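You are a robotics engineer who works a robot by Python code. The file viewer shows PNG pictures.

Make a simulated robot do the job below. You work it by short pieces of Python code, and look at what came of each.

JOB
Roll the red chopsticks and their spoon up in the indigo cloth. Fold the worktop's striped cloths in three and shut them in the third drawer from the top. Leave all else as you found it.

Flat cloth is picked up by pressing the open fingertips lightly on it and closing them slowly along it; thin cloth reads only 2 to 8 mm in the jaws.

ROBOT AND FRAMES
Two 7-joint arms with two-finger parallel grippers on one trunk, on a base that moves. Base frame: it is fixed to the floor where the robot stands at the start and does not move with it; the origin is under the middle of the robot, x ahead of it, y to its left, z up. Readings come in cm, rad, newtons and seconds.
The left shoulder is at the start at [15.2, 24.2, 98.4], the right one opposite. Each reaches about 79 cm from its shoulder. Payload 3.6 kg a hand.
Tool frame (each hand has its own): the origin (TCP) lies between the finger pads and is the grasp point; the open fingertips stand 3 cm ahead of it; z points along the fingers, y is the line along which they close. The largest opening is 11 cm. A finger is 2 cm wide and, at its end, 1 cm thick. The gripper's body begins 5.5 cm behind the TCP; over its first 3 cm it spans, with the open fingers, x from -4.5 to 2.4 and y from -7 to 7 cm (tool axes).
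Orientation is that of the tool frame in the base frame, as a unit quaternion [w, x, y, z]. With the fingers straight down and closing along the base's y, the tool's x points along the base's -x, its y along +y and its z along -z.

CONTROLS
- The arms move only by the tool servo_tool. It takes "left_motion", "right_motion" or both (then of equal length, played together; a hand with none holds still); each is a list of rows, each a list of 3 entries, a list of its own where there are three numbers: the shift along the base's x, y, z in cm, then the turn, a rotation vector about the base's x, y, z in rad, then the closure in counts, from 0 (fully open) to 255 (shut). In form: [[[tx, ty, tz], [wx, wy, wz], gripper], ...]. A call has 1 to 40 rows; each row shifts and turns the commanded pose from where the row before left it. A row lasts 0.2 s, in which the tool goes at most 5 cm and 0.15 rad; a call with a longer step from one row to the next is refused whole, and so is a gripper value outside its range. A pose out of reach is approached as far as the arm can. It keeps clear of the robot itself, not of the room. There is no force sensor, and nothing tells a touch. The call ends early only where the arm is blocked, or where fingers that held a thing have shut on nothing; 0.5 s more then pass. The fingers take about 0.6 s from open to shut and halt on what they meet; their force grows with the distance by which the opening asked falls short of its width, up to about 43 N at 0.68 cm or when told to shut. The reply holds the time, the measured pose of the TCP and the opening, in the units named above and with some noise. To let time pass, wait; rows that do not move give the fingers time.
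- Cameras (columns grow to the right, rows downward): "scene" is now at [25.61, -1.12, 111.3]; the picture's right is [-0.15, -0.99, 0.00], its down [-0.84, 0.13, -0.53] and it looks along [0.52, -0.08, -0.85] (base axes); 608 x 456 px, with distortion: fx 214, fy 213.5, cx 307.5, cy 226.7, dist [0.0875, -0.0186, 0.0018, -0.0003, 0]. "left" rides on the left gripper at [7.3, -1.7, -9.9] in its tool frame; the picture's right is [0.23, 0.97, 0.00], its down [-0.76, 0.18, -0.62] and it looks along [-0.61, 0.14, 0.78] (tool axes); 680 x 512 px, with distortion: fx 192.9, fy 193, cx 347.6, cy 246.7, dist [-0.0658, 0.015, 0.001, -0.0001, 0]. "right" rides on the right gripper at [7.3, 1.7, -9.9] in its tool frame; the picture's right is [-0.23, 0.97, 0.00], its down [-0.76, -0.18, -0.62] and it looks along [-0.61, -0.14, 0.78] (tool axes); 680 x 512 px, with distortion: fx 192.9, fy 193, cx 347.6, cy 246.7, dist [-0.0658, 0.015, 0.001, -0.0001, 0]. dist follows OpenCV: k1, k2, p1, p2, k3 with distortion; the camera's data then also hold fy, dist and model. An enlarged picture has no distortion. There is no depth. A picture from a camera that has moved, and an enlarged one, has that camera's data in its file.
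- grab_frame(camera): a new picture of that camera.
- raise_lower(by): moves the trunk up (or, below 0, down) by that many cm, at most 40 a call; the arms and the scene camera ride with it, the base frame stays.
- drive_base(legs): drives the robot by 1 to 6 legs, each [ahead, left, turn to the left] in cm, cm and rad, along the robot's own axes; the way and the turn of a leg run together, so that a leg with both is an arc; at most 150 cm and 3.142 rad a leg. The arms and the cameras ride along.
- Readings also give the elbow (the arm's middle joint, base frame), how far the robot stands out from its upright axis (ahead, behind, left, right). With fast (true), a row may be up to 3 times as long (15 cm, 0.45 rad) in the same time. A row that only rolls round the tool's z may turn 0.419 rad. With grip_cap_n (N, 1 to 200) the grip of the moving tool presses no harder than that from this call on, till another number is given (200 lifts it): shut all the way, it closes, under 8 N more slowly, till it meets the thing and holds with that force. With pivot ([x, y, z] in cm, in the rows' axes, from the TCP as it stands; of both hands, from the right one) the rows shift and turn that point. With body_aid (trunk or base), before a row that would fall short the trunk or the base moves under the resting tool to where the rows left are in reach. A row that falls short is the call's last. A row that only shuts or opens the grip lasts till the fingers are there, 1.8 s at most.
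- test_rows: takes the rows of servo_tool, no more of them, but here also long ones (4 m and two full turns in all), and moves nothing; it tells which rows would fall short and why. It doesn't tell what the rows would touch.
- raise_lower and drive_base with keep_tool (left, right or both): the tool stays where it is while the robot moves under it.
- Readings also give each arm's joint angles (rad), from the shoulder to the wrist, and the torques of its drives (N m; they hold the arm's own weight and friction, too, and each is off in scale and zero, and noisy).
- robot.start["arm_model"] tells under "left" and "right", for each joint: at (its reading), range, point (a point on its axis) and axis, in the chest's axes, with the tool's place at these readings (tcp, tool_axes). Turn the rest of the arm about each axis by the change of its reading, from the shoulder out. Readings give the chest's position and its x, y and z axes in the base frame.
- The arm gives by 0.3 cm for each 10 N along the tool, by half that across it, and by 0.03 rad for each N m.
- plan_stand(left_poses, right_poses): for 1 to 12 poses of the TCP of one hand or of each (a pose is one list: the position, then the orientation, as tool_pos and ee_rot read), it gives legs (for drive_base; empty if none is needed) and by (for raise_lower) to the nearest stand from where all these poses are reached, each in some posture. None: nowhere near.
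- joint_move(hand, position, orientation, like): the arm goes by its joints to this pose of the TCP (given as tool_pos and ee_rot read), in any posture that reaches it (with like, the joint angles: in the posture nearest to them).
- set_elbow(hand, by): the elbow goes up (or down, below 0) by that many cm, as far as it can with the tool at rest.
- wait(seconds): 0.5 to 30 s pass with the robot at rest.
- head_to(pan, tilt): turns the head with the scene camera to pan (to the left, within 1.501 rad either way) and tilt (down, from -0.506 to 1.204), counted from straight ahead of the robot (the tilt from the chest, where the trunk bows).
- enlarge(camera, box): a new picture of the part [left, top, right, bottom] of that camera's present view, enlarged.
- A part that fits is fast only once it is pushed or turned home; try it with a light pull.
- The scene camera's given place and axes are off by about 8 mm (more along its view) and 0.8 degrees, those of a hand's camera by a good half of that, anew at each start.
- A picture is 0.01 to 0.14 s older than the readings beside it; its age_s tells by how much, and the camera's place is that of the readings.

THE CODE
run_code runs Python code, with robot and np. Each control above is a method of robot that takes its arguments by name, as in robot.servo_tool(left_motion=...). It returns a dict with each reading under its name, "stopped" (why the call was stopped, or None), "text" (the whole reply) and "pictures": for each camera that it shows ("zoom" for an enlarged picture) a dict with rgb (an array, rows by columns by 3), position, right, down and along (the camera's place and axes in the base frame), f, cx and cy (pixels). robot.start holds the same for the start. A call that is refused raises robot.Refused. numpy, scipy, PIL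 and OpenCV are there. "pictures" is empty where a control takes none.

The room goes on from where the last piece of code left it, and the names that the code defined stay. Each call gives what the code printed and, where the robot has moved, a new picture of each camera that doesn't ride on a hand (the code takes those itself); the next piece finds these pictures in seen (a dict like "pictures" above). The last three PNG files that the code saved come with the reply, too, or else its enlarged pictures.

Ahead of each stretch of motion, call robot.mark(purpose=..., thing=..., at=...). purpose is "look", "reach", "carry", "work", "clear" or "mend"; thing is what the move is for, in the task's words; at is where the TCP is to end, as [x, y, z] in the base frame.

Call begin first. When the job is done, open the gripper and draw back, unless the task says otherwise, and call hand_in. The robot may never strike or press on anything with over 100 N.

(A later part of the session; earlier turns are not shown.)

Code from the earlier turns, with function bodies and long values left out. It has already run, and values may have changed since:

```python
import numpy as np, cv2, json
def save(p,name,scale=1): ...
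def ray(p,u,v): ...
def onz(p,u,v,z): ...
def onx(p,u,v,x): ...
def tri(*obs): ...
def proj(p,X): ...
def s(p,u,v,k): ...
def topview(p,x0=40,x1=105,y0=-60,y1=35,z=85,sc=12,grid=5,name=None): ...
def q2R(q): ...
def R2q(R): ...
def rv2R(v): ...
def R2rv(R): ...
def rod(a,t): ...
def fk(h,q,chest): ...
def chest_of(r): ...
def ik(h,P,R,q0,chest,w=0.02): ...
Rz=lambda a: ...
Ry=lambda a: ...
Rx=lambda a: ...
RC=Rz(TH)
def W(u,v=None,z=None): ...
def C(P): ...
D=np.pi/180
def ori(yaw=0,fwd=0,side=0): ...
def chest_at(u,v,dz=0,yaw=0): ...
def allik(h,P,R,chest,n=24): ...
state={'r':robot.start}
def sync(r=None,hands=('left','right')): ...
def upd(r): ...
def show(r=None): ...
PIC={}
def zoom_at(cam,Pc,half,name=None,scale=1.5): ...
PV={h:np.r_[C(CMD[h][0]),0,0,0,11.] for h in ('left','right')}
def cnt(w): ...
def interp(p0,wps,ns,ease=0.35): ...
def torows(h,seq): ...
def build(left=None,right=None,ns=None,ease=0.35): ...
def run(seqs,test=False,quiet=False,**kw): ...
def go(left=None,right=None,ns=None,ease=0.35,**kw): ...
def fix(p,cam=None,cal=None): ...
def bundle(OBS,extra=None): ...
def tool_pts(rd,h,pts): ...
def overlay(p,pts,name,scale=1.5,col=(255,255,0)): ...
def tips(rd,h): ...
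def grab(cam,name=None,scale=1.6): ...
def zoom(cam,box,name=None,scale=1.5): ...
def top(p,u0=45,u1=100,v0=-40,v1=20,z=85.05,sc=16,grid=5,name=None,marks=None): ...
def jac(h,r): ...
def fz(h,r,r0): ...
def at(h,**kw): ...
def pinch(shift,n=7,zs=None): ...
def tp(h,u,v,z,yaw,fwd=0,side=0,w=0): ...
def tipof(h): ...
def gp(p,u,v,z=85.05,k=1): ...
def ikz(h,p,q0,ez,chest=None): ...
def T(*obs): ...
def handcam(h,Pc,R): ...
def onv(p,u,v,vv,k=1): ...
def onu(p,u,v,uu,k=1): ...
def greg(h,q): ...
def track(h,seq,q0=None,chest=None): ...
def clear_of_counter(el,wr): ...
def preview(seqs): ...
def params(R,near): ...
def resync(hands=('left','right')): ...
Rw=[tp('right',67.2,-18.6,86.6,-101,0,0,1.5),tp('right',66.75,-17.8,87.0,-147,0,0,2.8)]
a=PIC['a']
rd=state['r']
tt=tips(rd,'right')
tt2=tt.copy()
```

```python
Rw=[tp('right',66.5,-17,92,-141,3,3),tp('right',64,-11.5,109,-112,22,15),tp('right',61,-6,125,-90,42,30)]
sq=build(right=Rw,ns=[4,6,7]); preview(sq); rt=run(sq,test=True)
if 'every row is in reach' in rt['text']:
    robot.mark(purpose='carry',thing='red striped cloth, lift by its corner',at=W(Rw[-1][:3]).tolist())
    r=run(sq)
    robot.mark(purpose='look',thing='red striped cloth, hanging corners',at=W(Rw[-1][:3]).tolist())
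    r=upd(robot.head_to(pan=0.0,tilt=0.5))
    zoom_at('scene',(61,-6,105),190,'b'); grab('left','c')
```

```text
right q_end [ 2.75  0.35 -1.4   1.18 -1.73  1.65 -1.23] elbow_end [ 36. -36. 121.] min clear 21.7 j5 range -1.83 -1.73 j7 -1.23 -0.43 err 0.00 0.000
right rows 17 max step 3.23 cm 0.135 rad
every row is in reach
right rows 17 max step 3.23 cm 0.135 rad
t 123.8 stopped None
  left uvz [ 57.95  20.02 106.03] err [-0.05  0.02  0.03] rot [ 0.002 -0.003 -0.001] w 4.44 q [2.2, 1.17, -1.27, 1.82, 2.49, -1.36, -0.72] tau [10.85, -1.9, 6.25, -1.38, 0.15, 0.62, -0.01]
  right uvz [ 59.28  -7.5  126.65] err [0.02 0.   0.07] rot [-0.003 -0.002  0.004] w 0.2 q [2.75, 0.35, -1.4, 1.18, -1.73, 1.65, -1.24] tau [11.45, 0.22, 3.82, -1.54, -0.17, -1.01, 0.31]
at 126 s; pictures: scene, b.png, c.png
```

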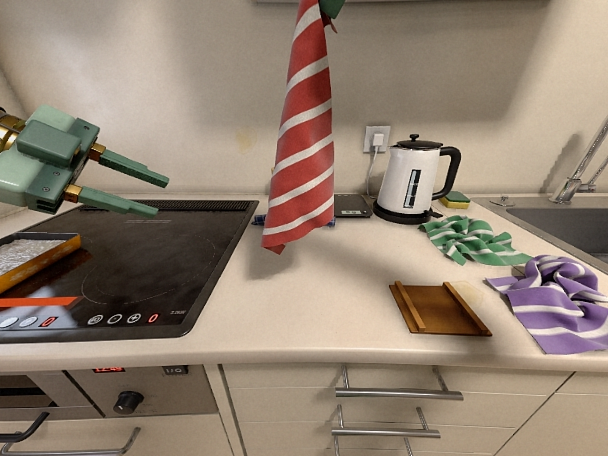

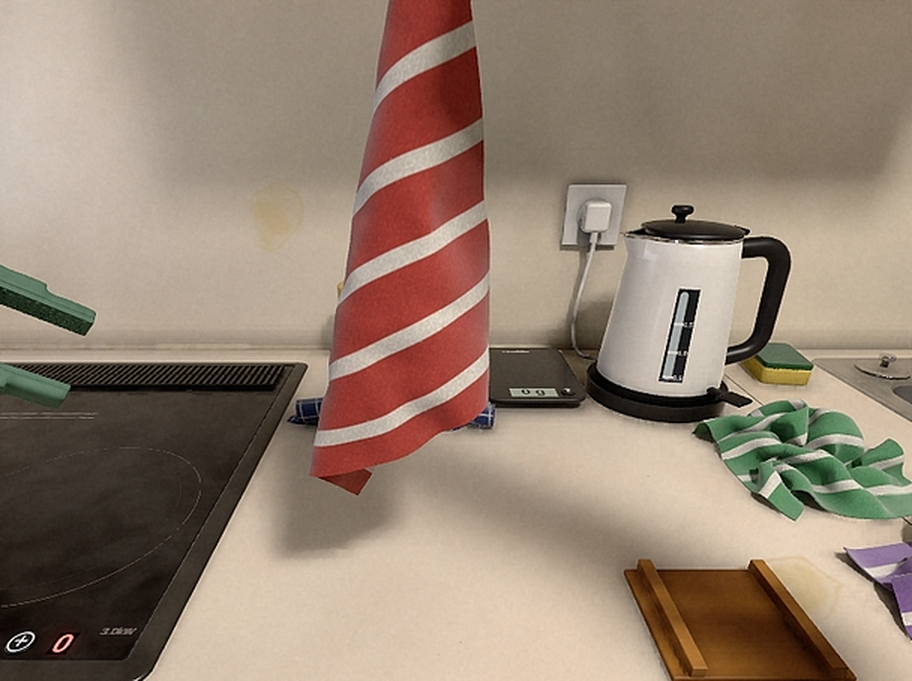

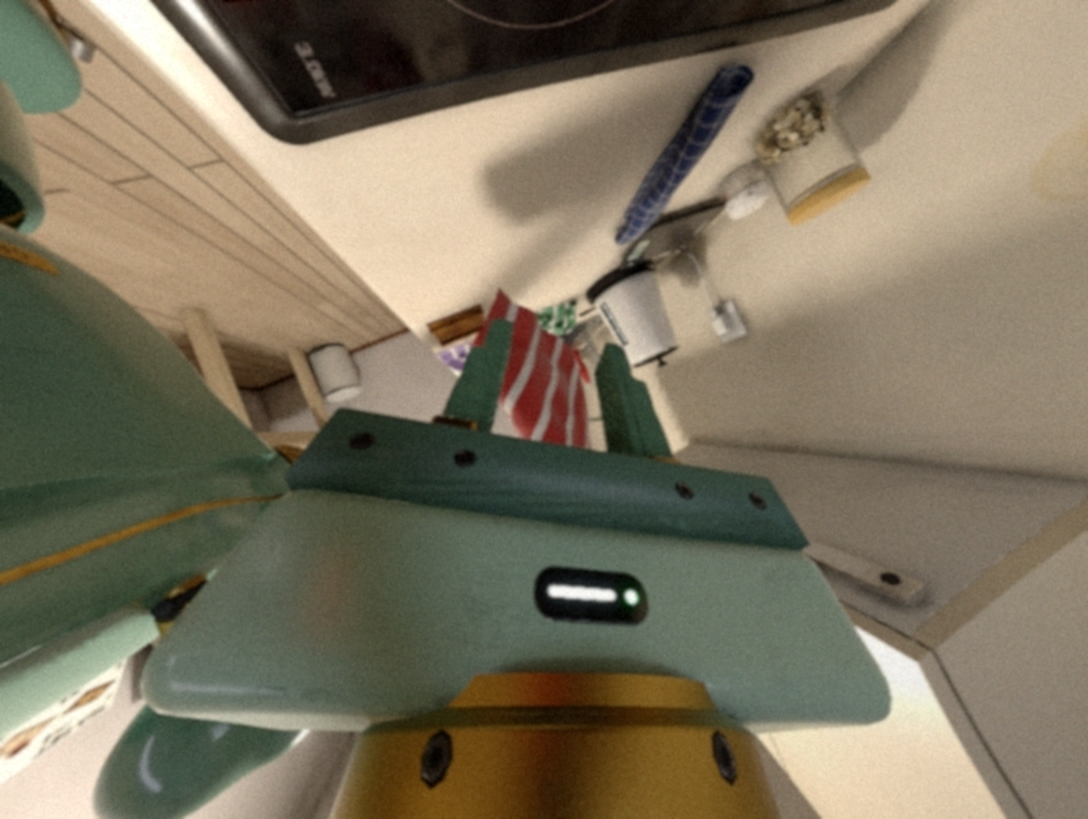

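```python
grab('right','a'); zoom('scene',[230,0,390,120],'b',1.3); zoom_at('left',(61,-5,98),90,'c')
```

```text
at 128 s; pictures: a.png, b.png, c.png
```

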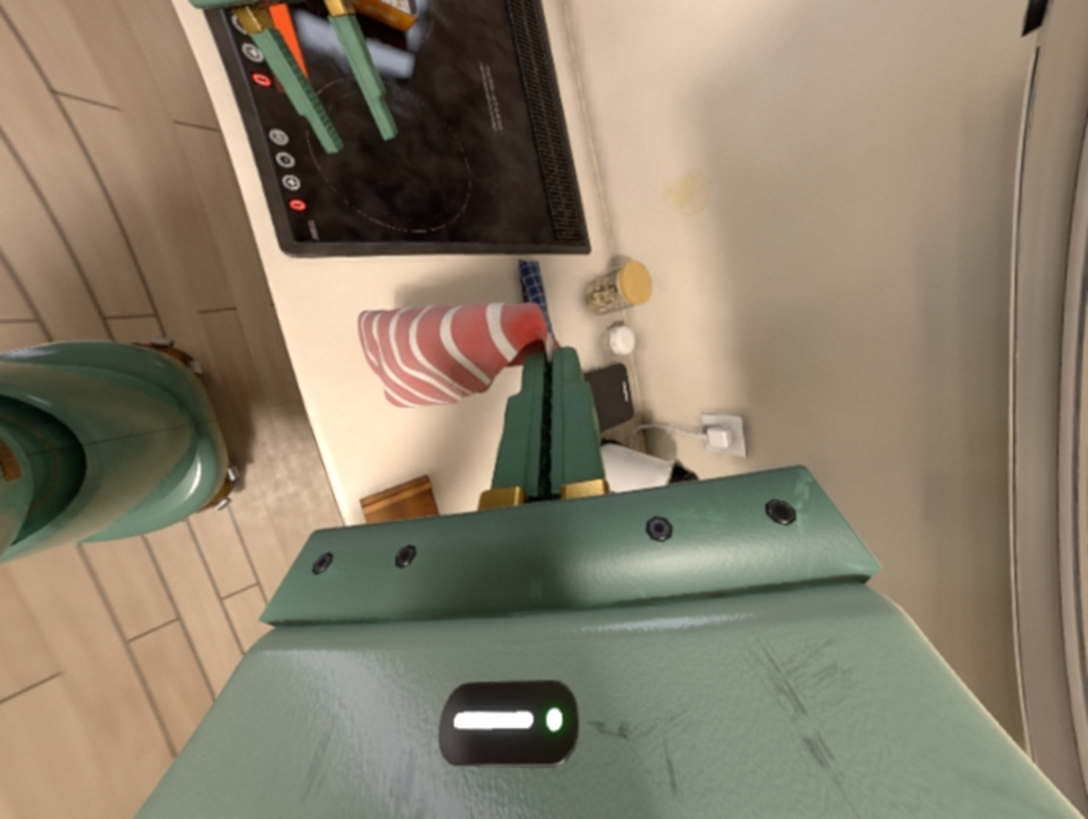

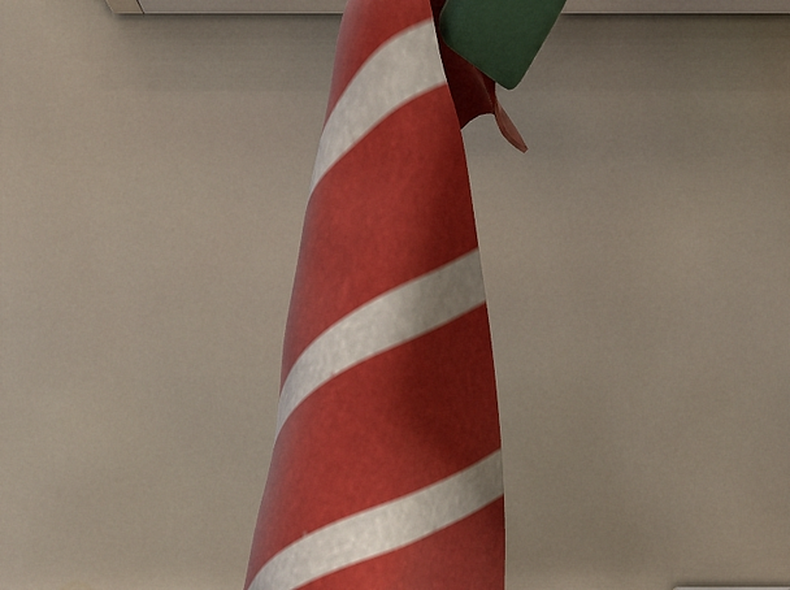

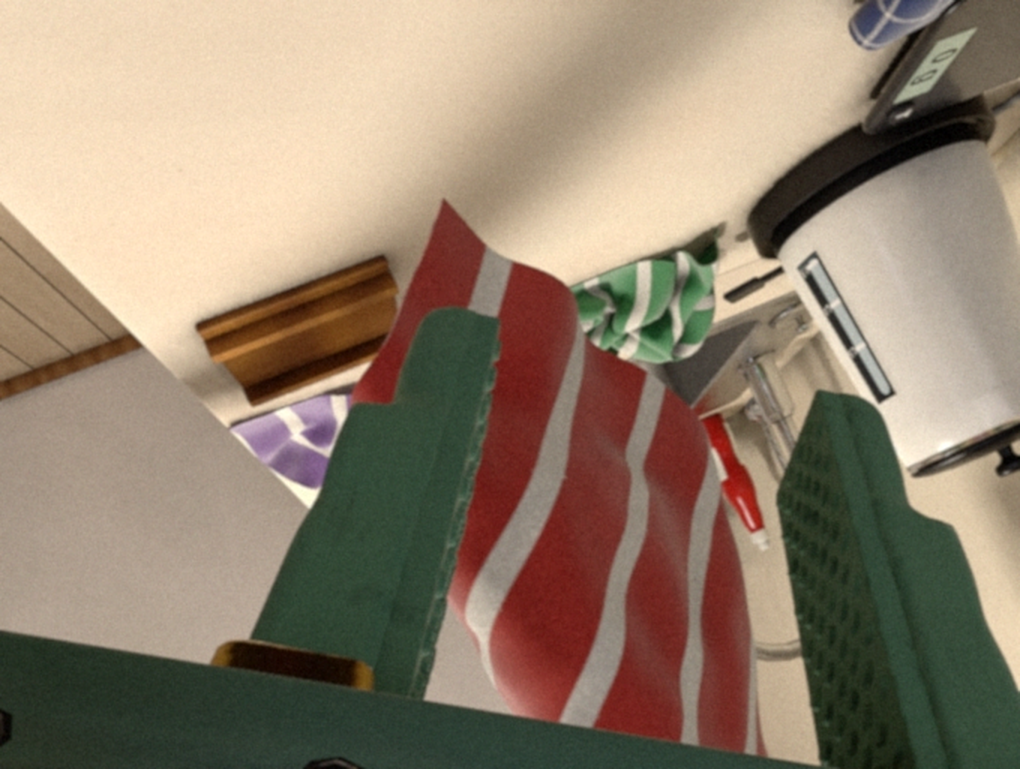

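```python
zoom('right',[210,175,360,287],'a'); zoom('scene',[240,140,400,260],'b')
```

```text
at 128 s; pictures: a.png, b.png
```

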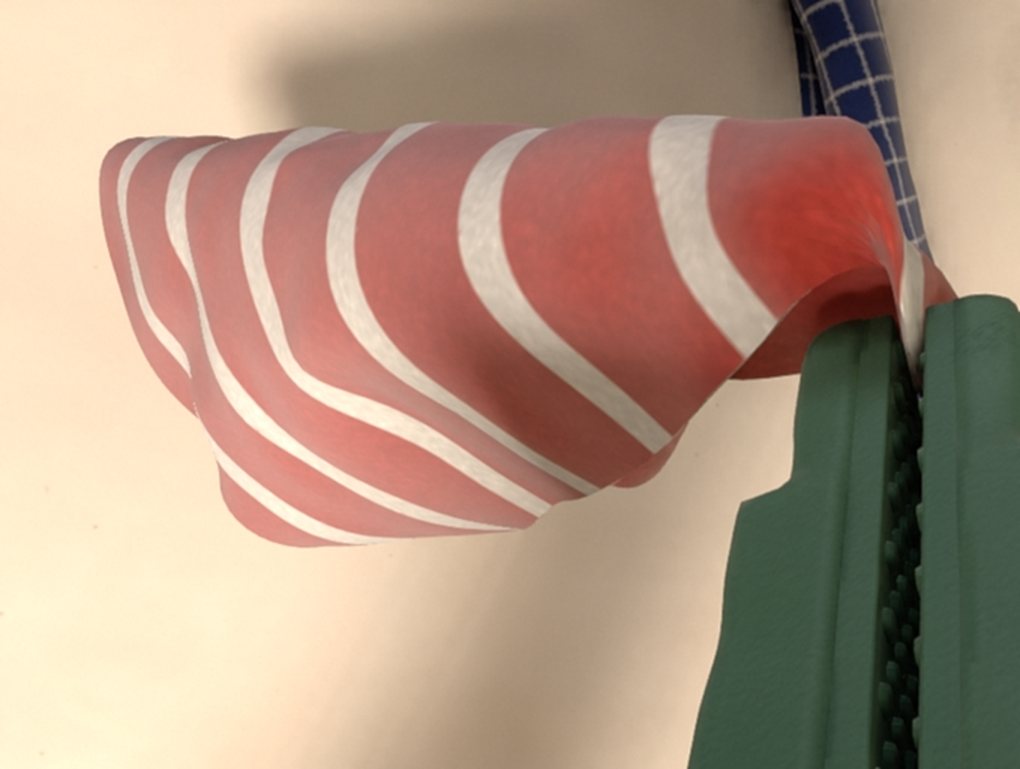

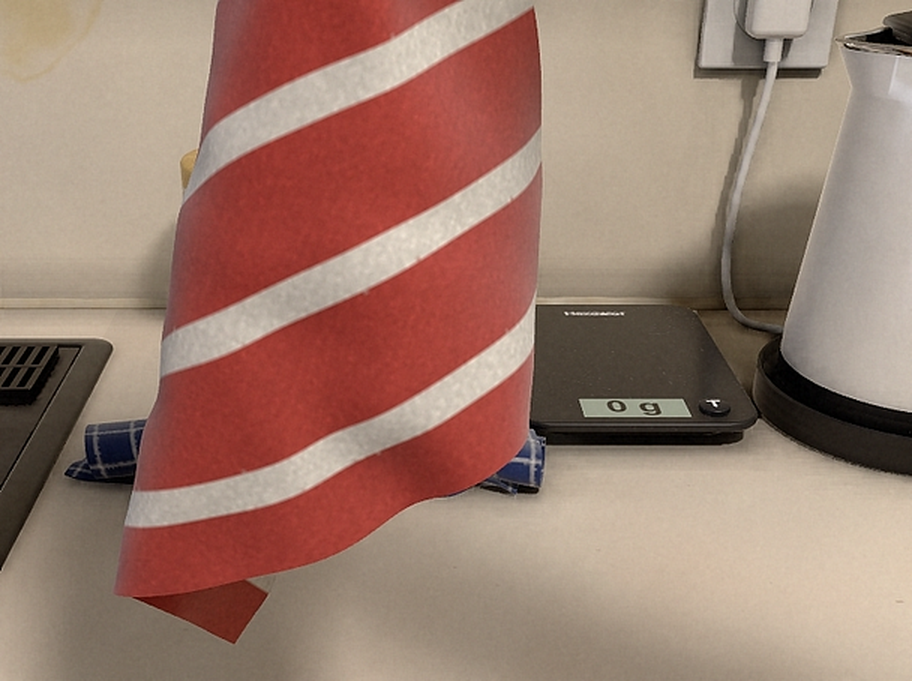

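```python
print('C corner',T(('b',234,643,1.5),('c',444,200,1.5)),tipof('right'))
robot.mark(purpose='work',thing='red striped cloth, turn its open side to the left hand',at=W(PV['right'][:3]).tolist())
r=go(right=[tp('right',61,-6,125,-180,36,28)],ns=[14])
r=upd(robot.wait(seconds=1.0))
zoom_at('scene',(61,-6,105),170,'b'); zoom_at('left',(61,-5,98),120,'c'); grab('right','a');
```

```text
C corner (array([60.62,  0.85, 92.47]), [0.13, 0.13]) [ 61.  -6. 125.]
right rows 14 max step 0.03 cm 0.153 rad
t 130.9 stopped None
  left uvz [ 57.95  20.01 106.04] err [-0.05  0.01  0.04] rot [ 0.002 -0.003 -0.001] w 4.44 q [2.2, 1.17, -1.27, 1.82, 2.49, -1.36, -0.72] tau [10.75, -1.64, 6.4, -1.18, 0.15, 0.69, -0.05]
  right uvz [ 59.44  -7.43 126.83] err [-0.   -0.03  0.04] rot [-0.004 -0.002  0.   ] w 0.2 q [2.76, 0.26, -1.4, 1.02, -1.76, 1.81, 0.24] tau [12.45, -0.05, 3.0, -1.59, -0.07, -0.76, 0.34]
at 134 s; pictures: scene, b.png, c.png, a.png
```

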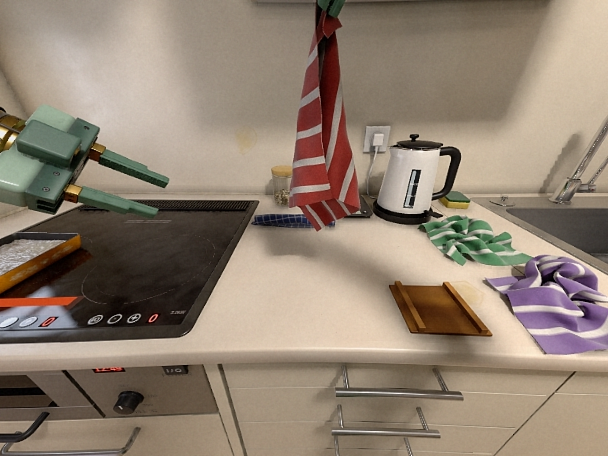

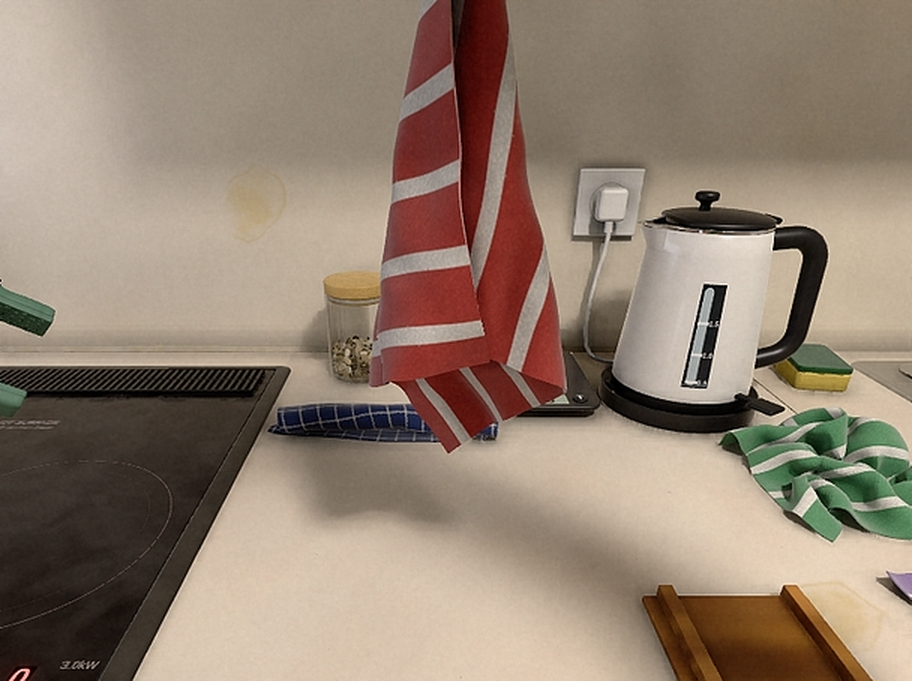

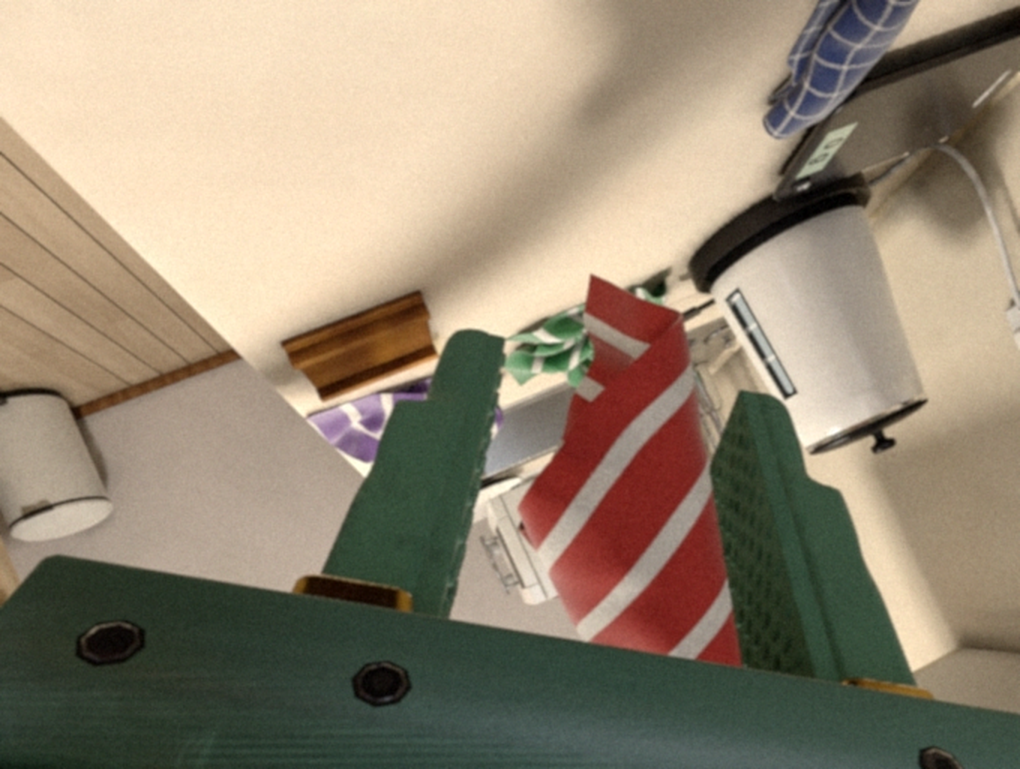

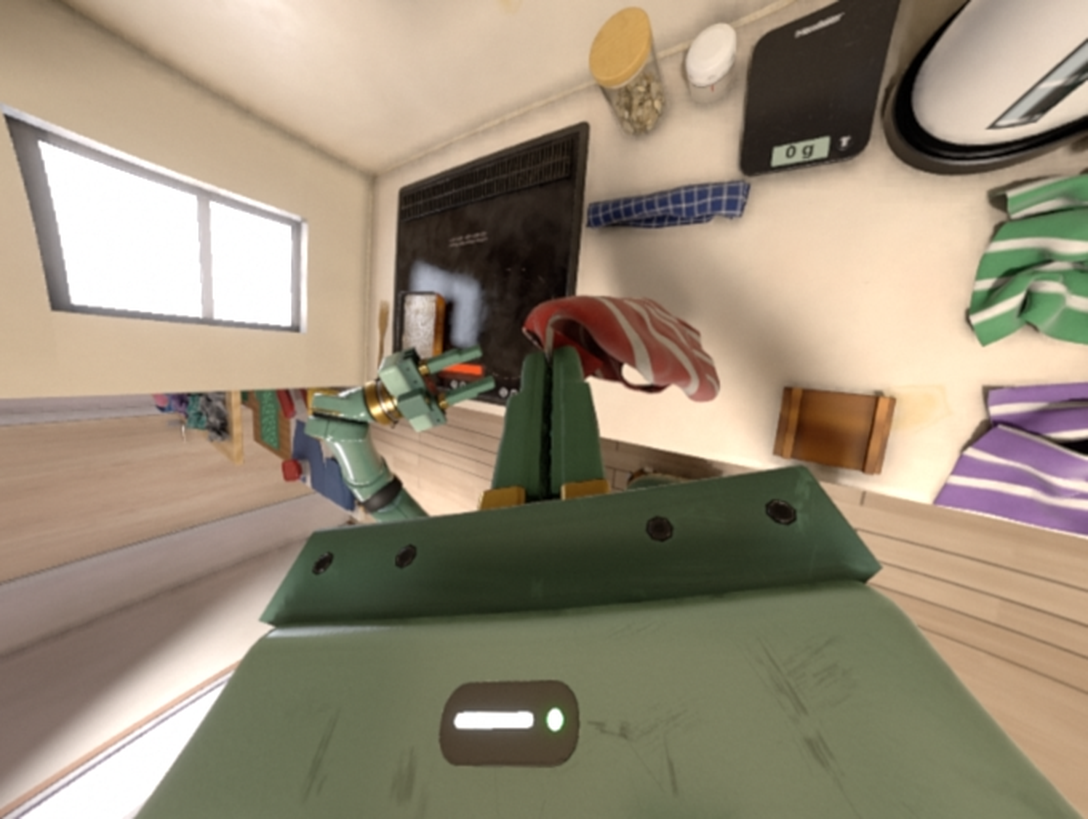

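```python
zb=zoom('scene',[280,140,370,207],'b'); zc=zoom_at('left',(56,-5,101),57,'c')
```

```text
at 134 s; pictures: b.png, c.png
```

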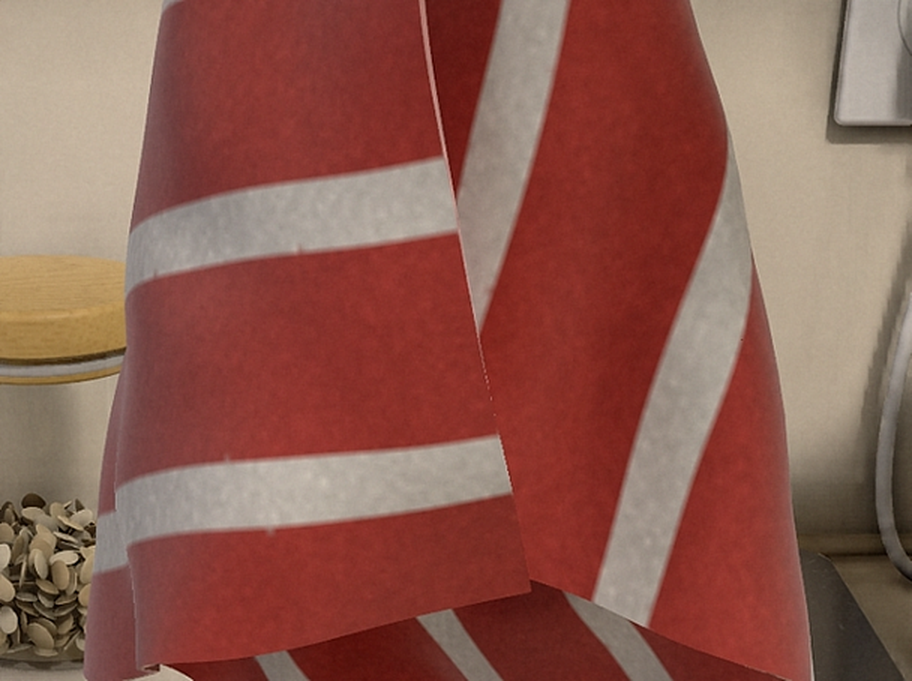

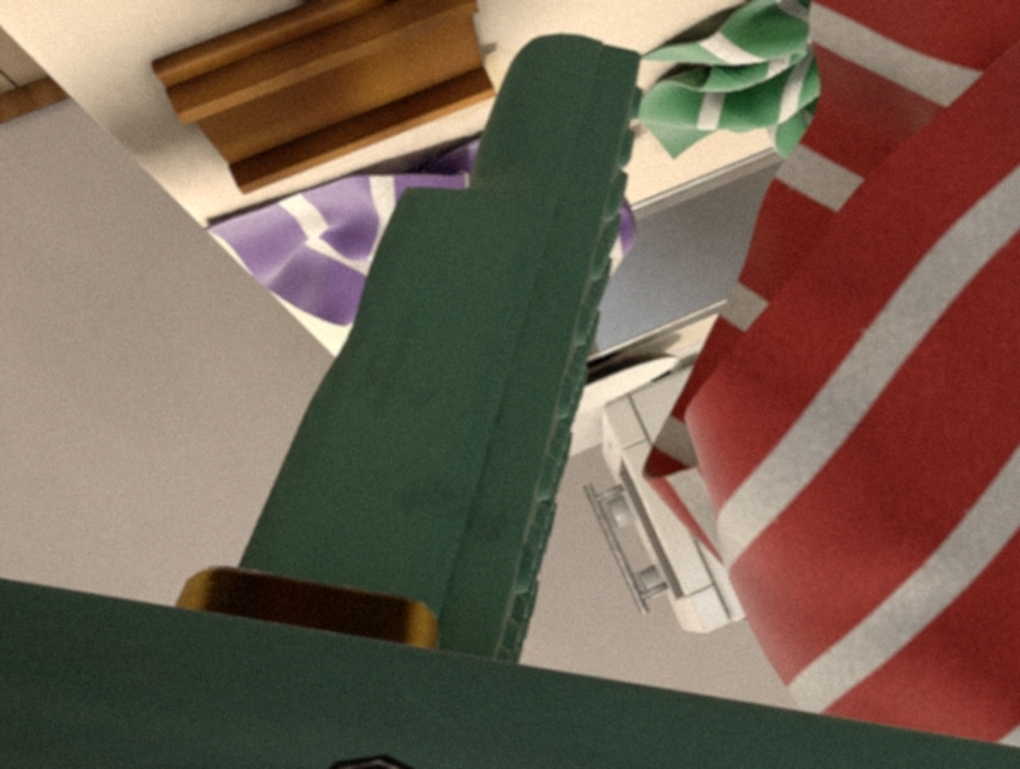

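```python
sq=build(left=[tp('left',57,11,102,-45,60,-22,4.0)],right=[tp('right',62,-5,125,-265,38,28)],ns=[14]); preview(sq); rt=run(sq,test=True)
if 'every row is in reach' in rt['text']:
    robot.mark(purpose='reach',thing='red striped cloth, second corner',at=W(60,0,102).tolist())
    r=run(sq); r=upd(robot.wait(seconds=1.0))
    zoom_at('scene',(61,-3,105),130,'b'); grab('left','c'); zoom_at('right',(62,-4,103),110,'a');
```

```text
left q_end [ 2.35  1.07 -1.42  2.38  1.54 -1.33  0.87] elbow_end [ 31.  46. 106.] min clear 24.6 j5 range 1.54 2.46 j7 -0.68 0.87 err 0.00 0.000
right q_end [ 2.71  0.23 -1.33  1.   -1.86  1.81  1.72] elbow_end [ 37. -33. 120.] min clear 36.2 j5 range -1.86 -1.76 j7 0.29 1.72 err 0.00 0.000
left rows 14 max step 0.84 cm 0.073 rad
right rows 14 max step 0.13 cm 0.138 rad
every row is in reach
left rows 14 max step 0.84 cm 0.073 rad
right rows 14 max step 0.13 cm 0.138 rad
t 137.1 stopped None
  left uvz [ 54.57  12.14 103.79] err [-0.02  0.01  0.05] rot [ 0.     0.001 -0.006] w 4.16 q [2.4, 1.08, -1.46, 2.38, 1.55, -1.31, 0.86] tau [8.84, -1.79, 5.31, -3.3, -0.6, 0.18, -0.04]
  right uvz [ 60.38  -6.4  126.76] err [0.01 0.01 0.02] rot [-0.004 -0.003  0.003] w 0.2 q [2.72, 0.23, -1.34, 0.99, -1.85, 1.81, 1.72] tau [12.9, 0.25, 3.05, -1.32, -0.09, -0.77, 0.35]
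at 139 s; pictures: scene, b.png, c.png, a.png
```

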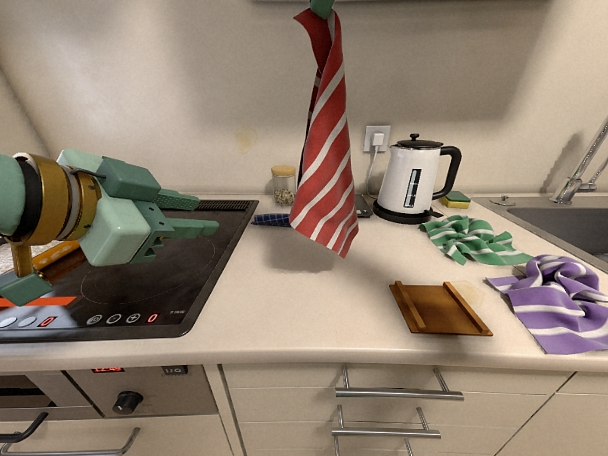

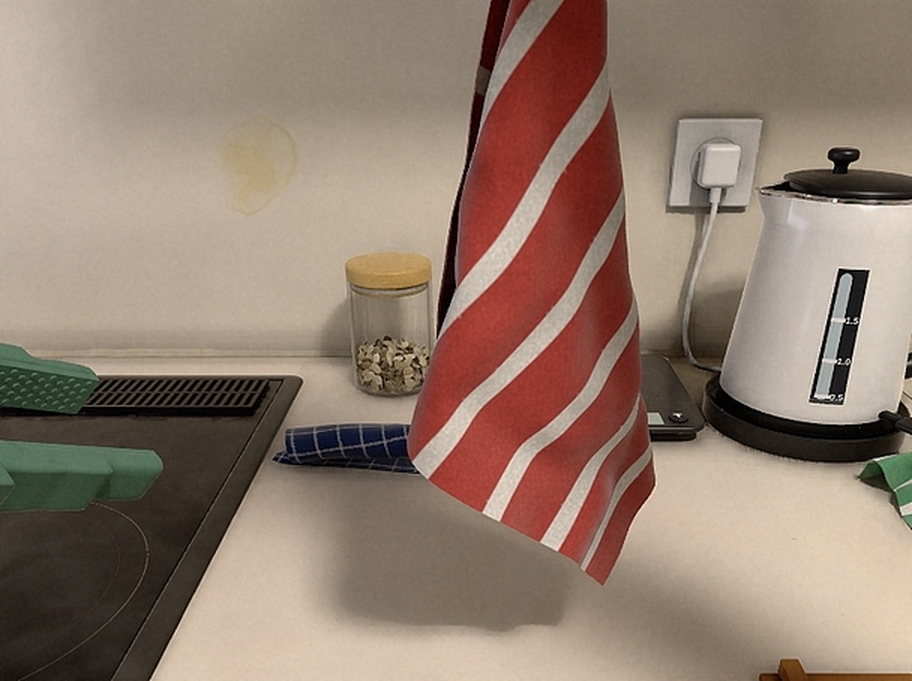

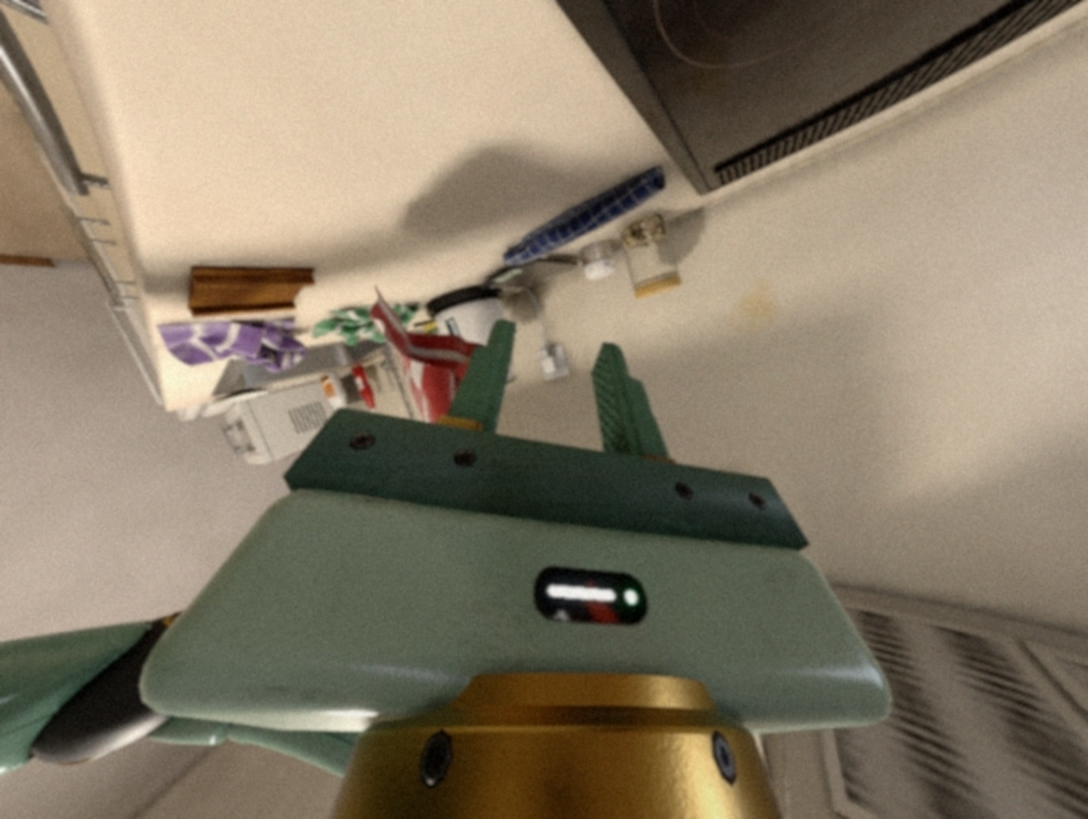

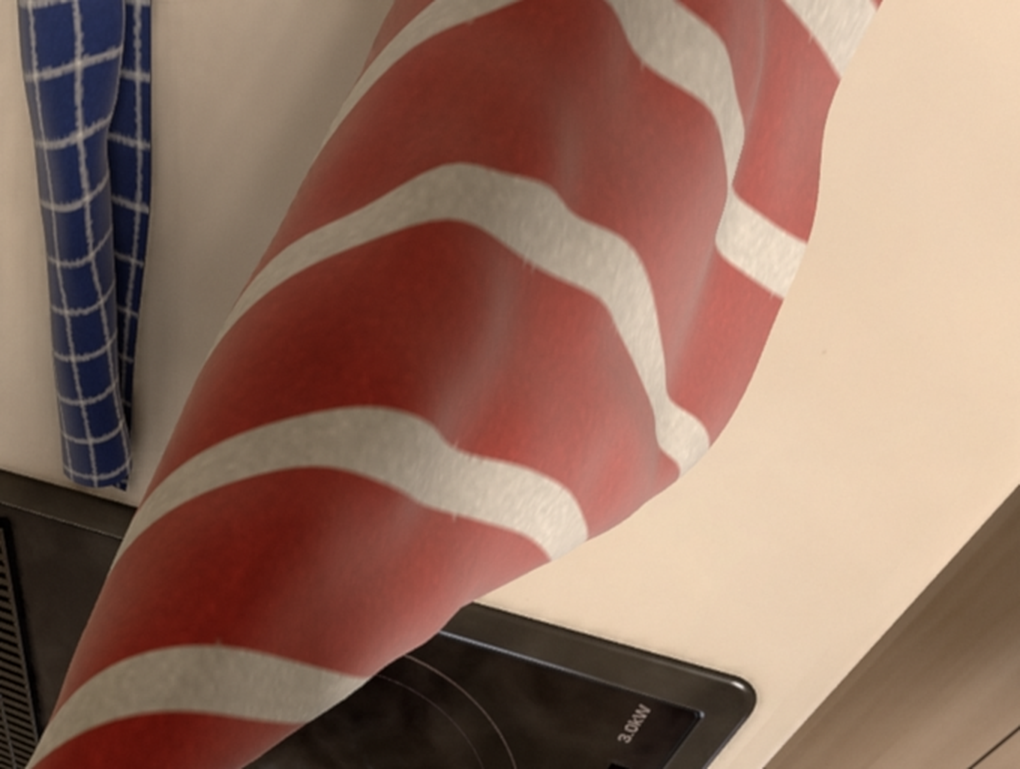

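```python
def hp(h,tip,head,pitch,roll=0,w=0,near=None):
    """fingers with compass heading (0 = +u, 90 = left) and pitch (down +); roll 0: camera underneath, + rolls like yaw"""
    z=np.array([np.cos(pitch*D)*np.cos(head*D),np.cos(pitch*D)*np.sin(head*D),-np.sin(pitch*D)])
    l=np.array([-np.sin(head*D),np.cos(head*D),0]); x=np.cross(l,z)
    R=RC@np.array([x,l,z]).T@Rz(-roll*D)
    pr=params(R,PV[h][3:6] if near is None else near)
    return tp(h,*tip,*pr,w)
p_=hp('left',(58.5,9,102),-50,8,0,4.0); print(p_.round(1),C(ori(*p_[3:6])).round(2))
sq=build(left=[p_],ns=[7]); preview(sq); rt=run(sq,test=True)
if 'every row is in reach' in rt['text']:
    r=run(sq)
    grab('left','b'); zoom_at('left',(63,-1,102),110,'c');
```

```text
[ 56.6  11.3 102.8  -9.4  77.7 -49.3   4. ] [[-0.09  0.77  0.64]
 [ 0.11  0.64 -0.76]
 [-0.99 -0.   -0.14]]
left q_end [ 2.07  1.25 -1.44  2.28  1.32 -0.41  0.64] elbow_end [ 28.  49. 100.] min clear 19.8 j5 range 1.24 1.49 j7 0.64 0.88 err 0.00 0.000
left rows 7 max step 0.45 cm 0.131 rad
every row is in reach
left rows 7 max step 0.45 cm 0.131 rad
t 140.5 stopped None
  left uvz [ 56.57  11.29 102.8 ] err [-0.02  0.02  0.03] rot [0.    0.001 0.001] w 4.16 q [2.08, 1.25, -1.45, 2.28, 1.32, -0.4, 0.64] tau [9.24, -1.19, 6.43, -1.61, -0.13, 0.71, -0.05]
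  right uvz [ 60.37  -6.4  126.81] err [-0.    0.01  0.07] rot [-0.004 -0.003  0.003] w 0.2 q [2.72, 0.23, -1.34, 0.99, -1.85, 1.81, 1.71] tau [12.51, 0.38, 3.09, -1.07, -0.12, -0.84, 0.39]
at 141 s; pictures: scene, b.png, c.png
```

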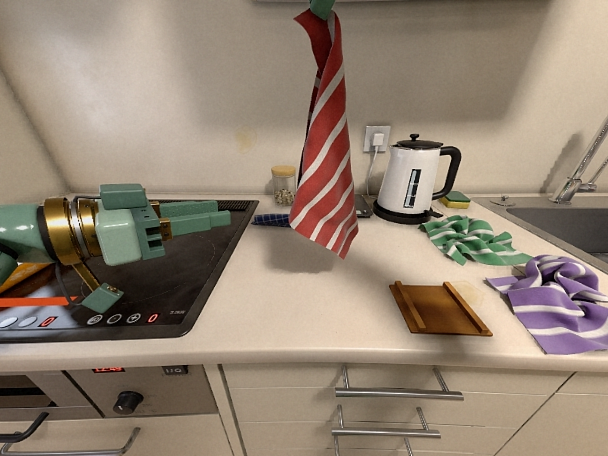

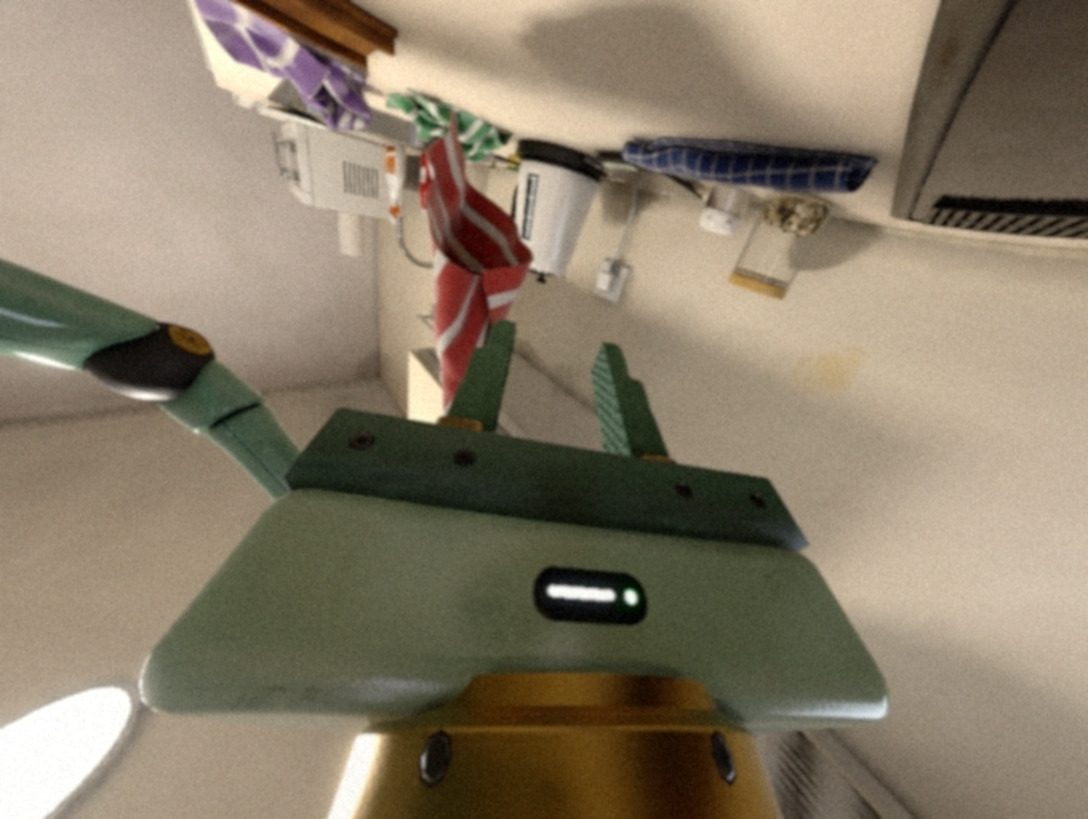

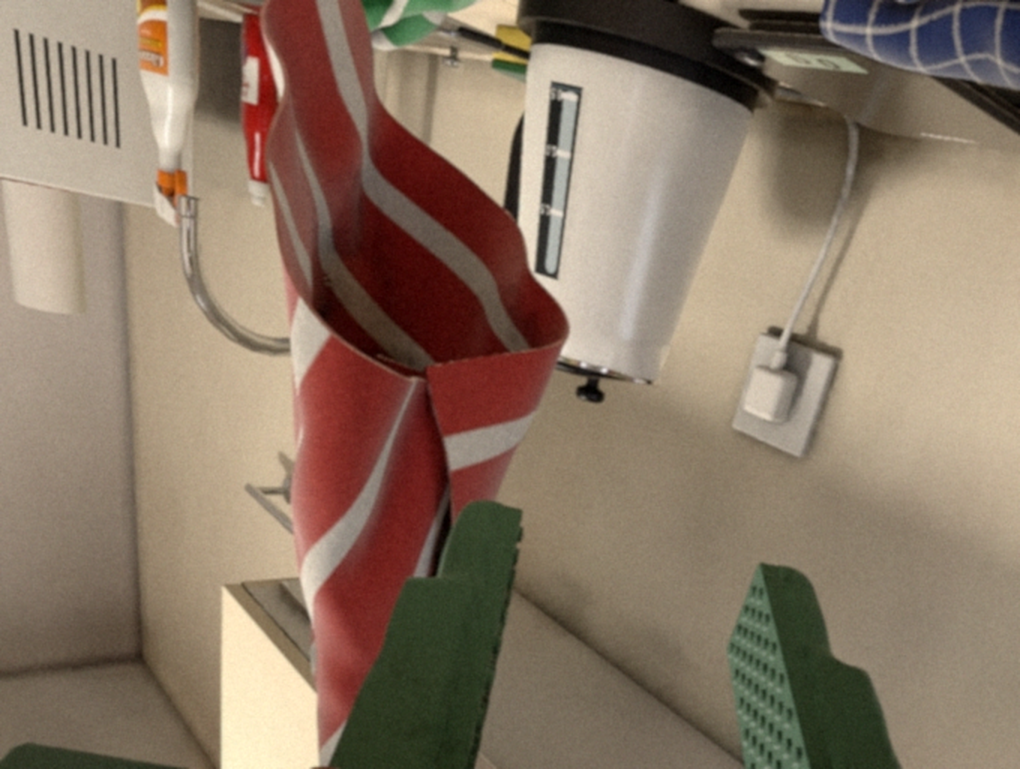

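```python
PIC['c0']=PIC['c']; PIC['b0']=PIC['b']
robot.mark(purpose='reach',thing='red striped cloth, free edge above the second corner',at=W(60,0,113).tolist())
p_=hp('left',(58.5,6.5,114),-58,8,0,3.4)
sq=build(left=[p_],ns=[6]); preview(sq); rt=run(sq,test=True)
if 'every row is in reach' in rt['text']:
    r=run(sq)
    grab('left','b'); zoom_at('left',(62,-3,109),130,'c'); zoom('scene',[220,30,400,165],'a')
```

```text
left q_end [ 2.27  1.06 -1.29  2.01  2.06 -0.65  0.24] elbow_end [ 32.  46. 105.] min clear 20.9 j5 range 1.43 2.06 j7 0.24 0.58 err 0.00 0.000
left rows 6 max step 2.62 cm 0.030 rad
every row is in reach
left rows 6 max step 2.62 cm 0.030 rad
t 142.5 stopped None
  left uvz [ 56.89   9.01 114.87] err [-0.04 -0.01  0.1 ] rot [0.003 0.001 0.003] w 3.56 q [2.28, 1.06, -1.3, 2.01, 2.06, -0.66, 0.25] tau [10.49, -1.41, 6.22, -2.2, -0.19, 0.87, 0.08]
  right uvz [ 60.39  -6.38 126.79] err [0.02 0.02 0.05] rot [-0.004 -0.003  0.003] w 0.2 q [2.72, 0.23, -1.34, 0.99, -1.85, 1.81, 1.71] tau [12.52, 0.57, 3.12, -1.16, -0.1, -0.82, 0.37]
at 142 s; pictures: scene, b.png, c.png, a.png
```

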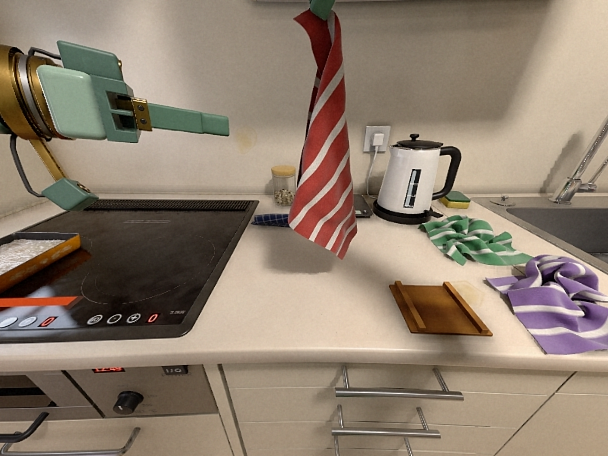

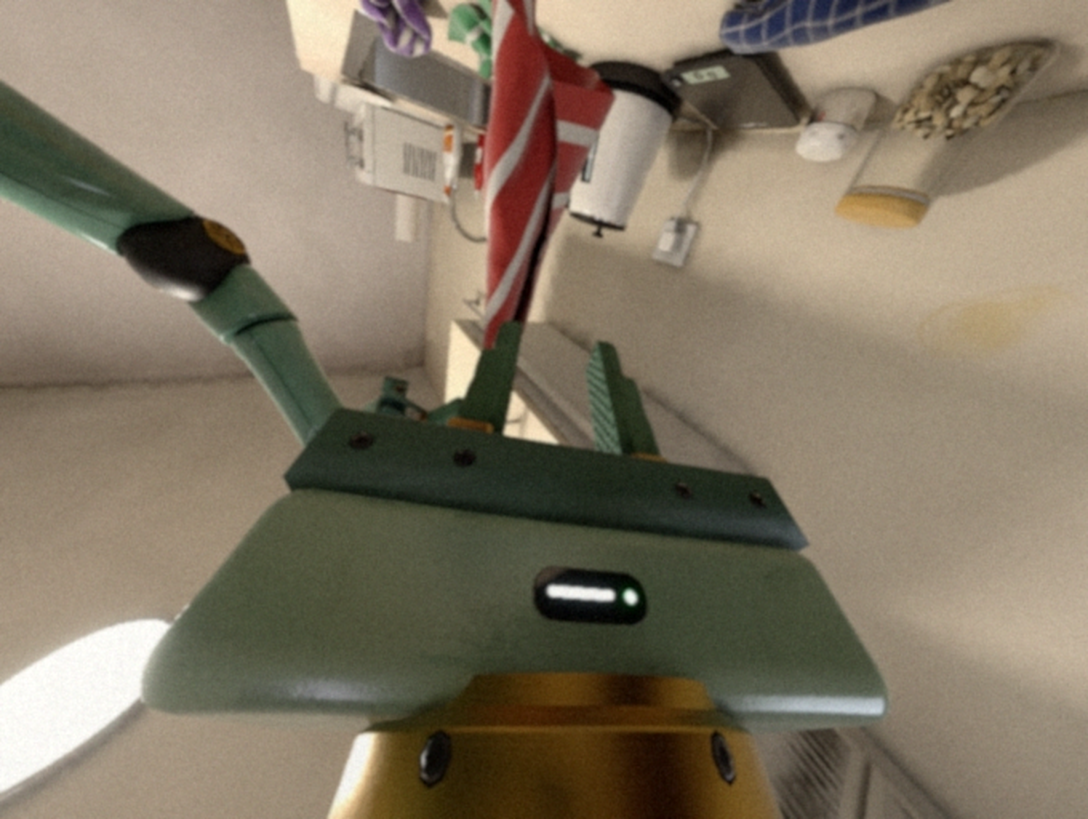

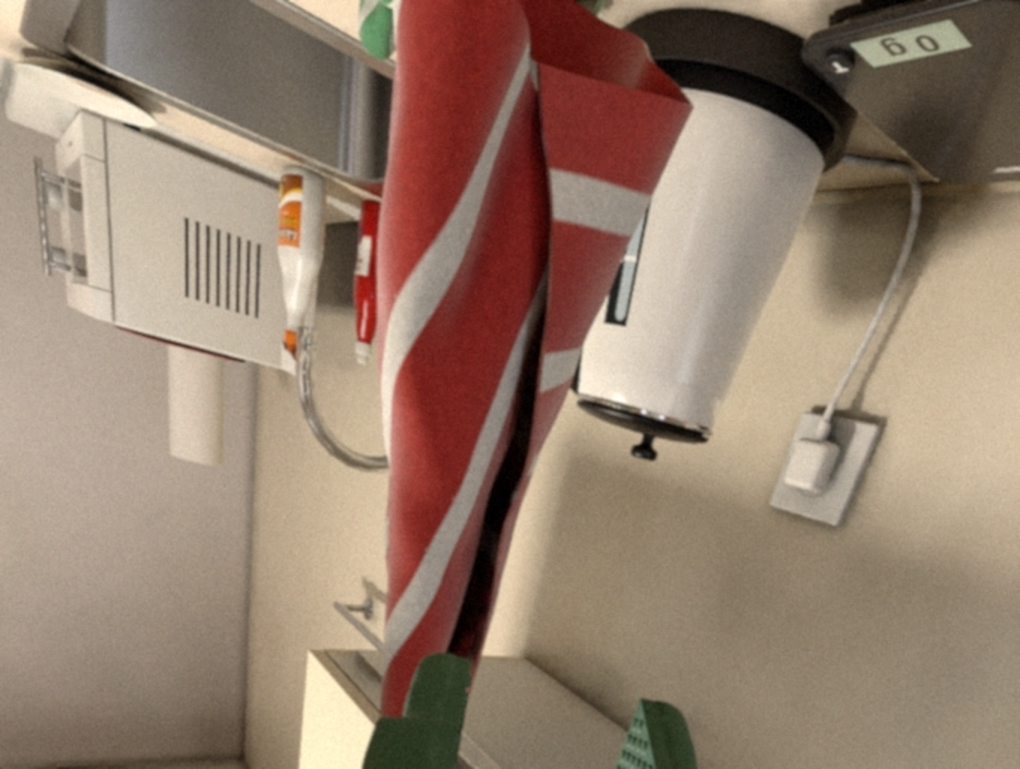

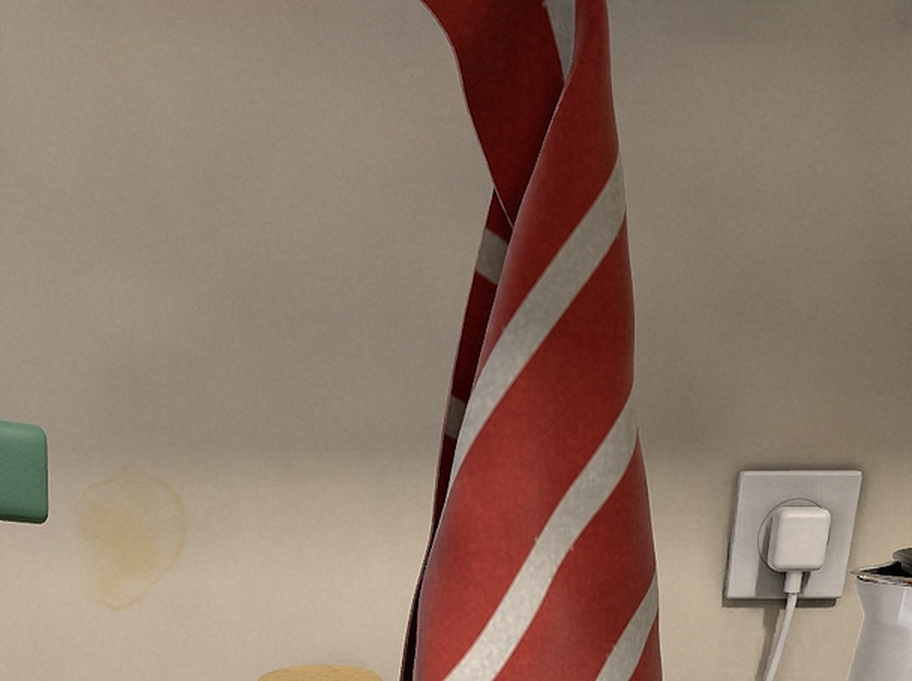

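```python
k=1.5
print('B',T(('c0',427,367,k),('c',537,63,k)))
print('s7',T(('c0',444,437,k),('c',549,168,k)),T(('c0',449,471,k),('c',551,219,k)))
print('fold',T(('c0',568,335,k),('c',691,106,k)))
print('Dside',T(('c0',420,380,k),('c',527,50,k)))
def curvematch(n1,pts1,n2,pts2,k1=1.5,k2=1.5):
    pts2=np.array(pts2,float); t=np.linspace(0,len(pts2)-1,150); dense=np.stack([np.interp(t,np.arange(len(pts2)),pts2[:,i]) for i in(0,1)],1)
    out=[]
    for p1 in pts1:
        res=[T((n1,*p1,k1),(n2,*p2,k2)) for p2 in dense]; i=int(np.argmin([x[1][0] for x in res])); out.append(res[i][0]); print(p1,dense[i].round(0),res[i])
    return np.array(out)
E=curvematch('c',[(541,353),(539,393),(528,450),(517,495),(500,570),(485,640)],'a',[(494,188),(485,228),(475,268),(453,396),(446,435),(433,535),(417,590),(400,680),(385,760)])
print('cam',C(fix(PIC['c'])['position']))
for pt in [(525,370),(505,450),(480,530),(455,630)]:
    o,d=ray(fix(PIC['c']),(pt[0]+.5)/k-.5,(pt[1]+.5)/k-.5); o=C(o);d=C(d); print(pt,[(o+d*t).round(1).tolist() for t in (21,24)])
```

```text
B (array([ 61.13,  -3.46, 101.47]), [0.12, 0.12])
s7 (array([ 61.71,  -3.03, 103.28]), [0.1, 0.1]) (array([ 61.95,  -2.91, 104.25]), [0.09, 0.09])
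fold (array([ 66.52,  -4.08, 100.21]), [0.04, 0.04])
Dside (array([ 60.42,  -2.64, 101.65]), [0.17, 0.17])
(541, 353) [397. 696.] (array([ 62.17,  -2.65, 107.21]), [0.02, 0.02])
(539, 393) [403. 664.] (array([ 62.48,  -2.83, 108.13]), [0.01, 0.01])
(528, 450) [413. 611.] (array([ 62.7 ,  -3.15, 109.67]), [0.01, 0.01])
(517, 495) [425. 561.] (array([ 62.87,  -3.54, 111.04]), [0.01, 0.01])
(500, 570) [441. 470.] (array([ 63.08,  -4.02, 113.52]), [0.01, 0.01])
(485, 640) [459. 362.] (array([ 63.33,  -4.49, 116.21]), [0.01, 0.01])
cam [ 49.21064408  17.44318544 108.92388781]
(525, 370) [[60.3, -0.3, 107.8], [61.9, -2.9, 107.7]]
(505, 450) [[60.2, -0.4, 109.7], [61.8, -3.0, 109.8]]
(480, 530) [[59.9, -0.4, 111.8], [61.4, -3.0, 112.2]]
(455, 630) [[59.4, -0.1, 114.5], [60.9, -2.6, 115.3]]
at 142 s; pictures: none, as the robot has not moved
```

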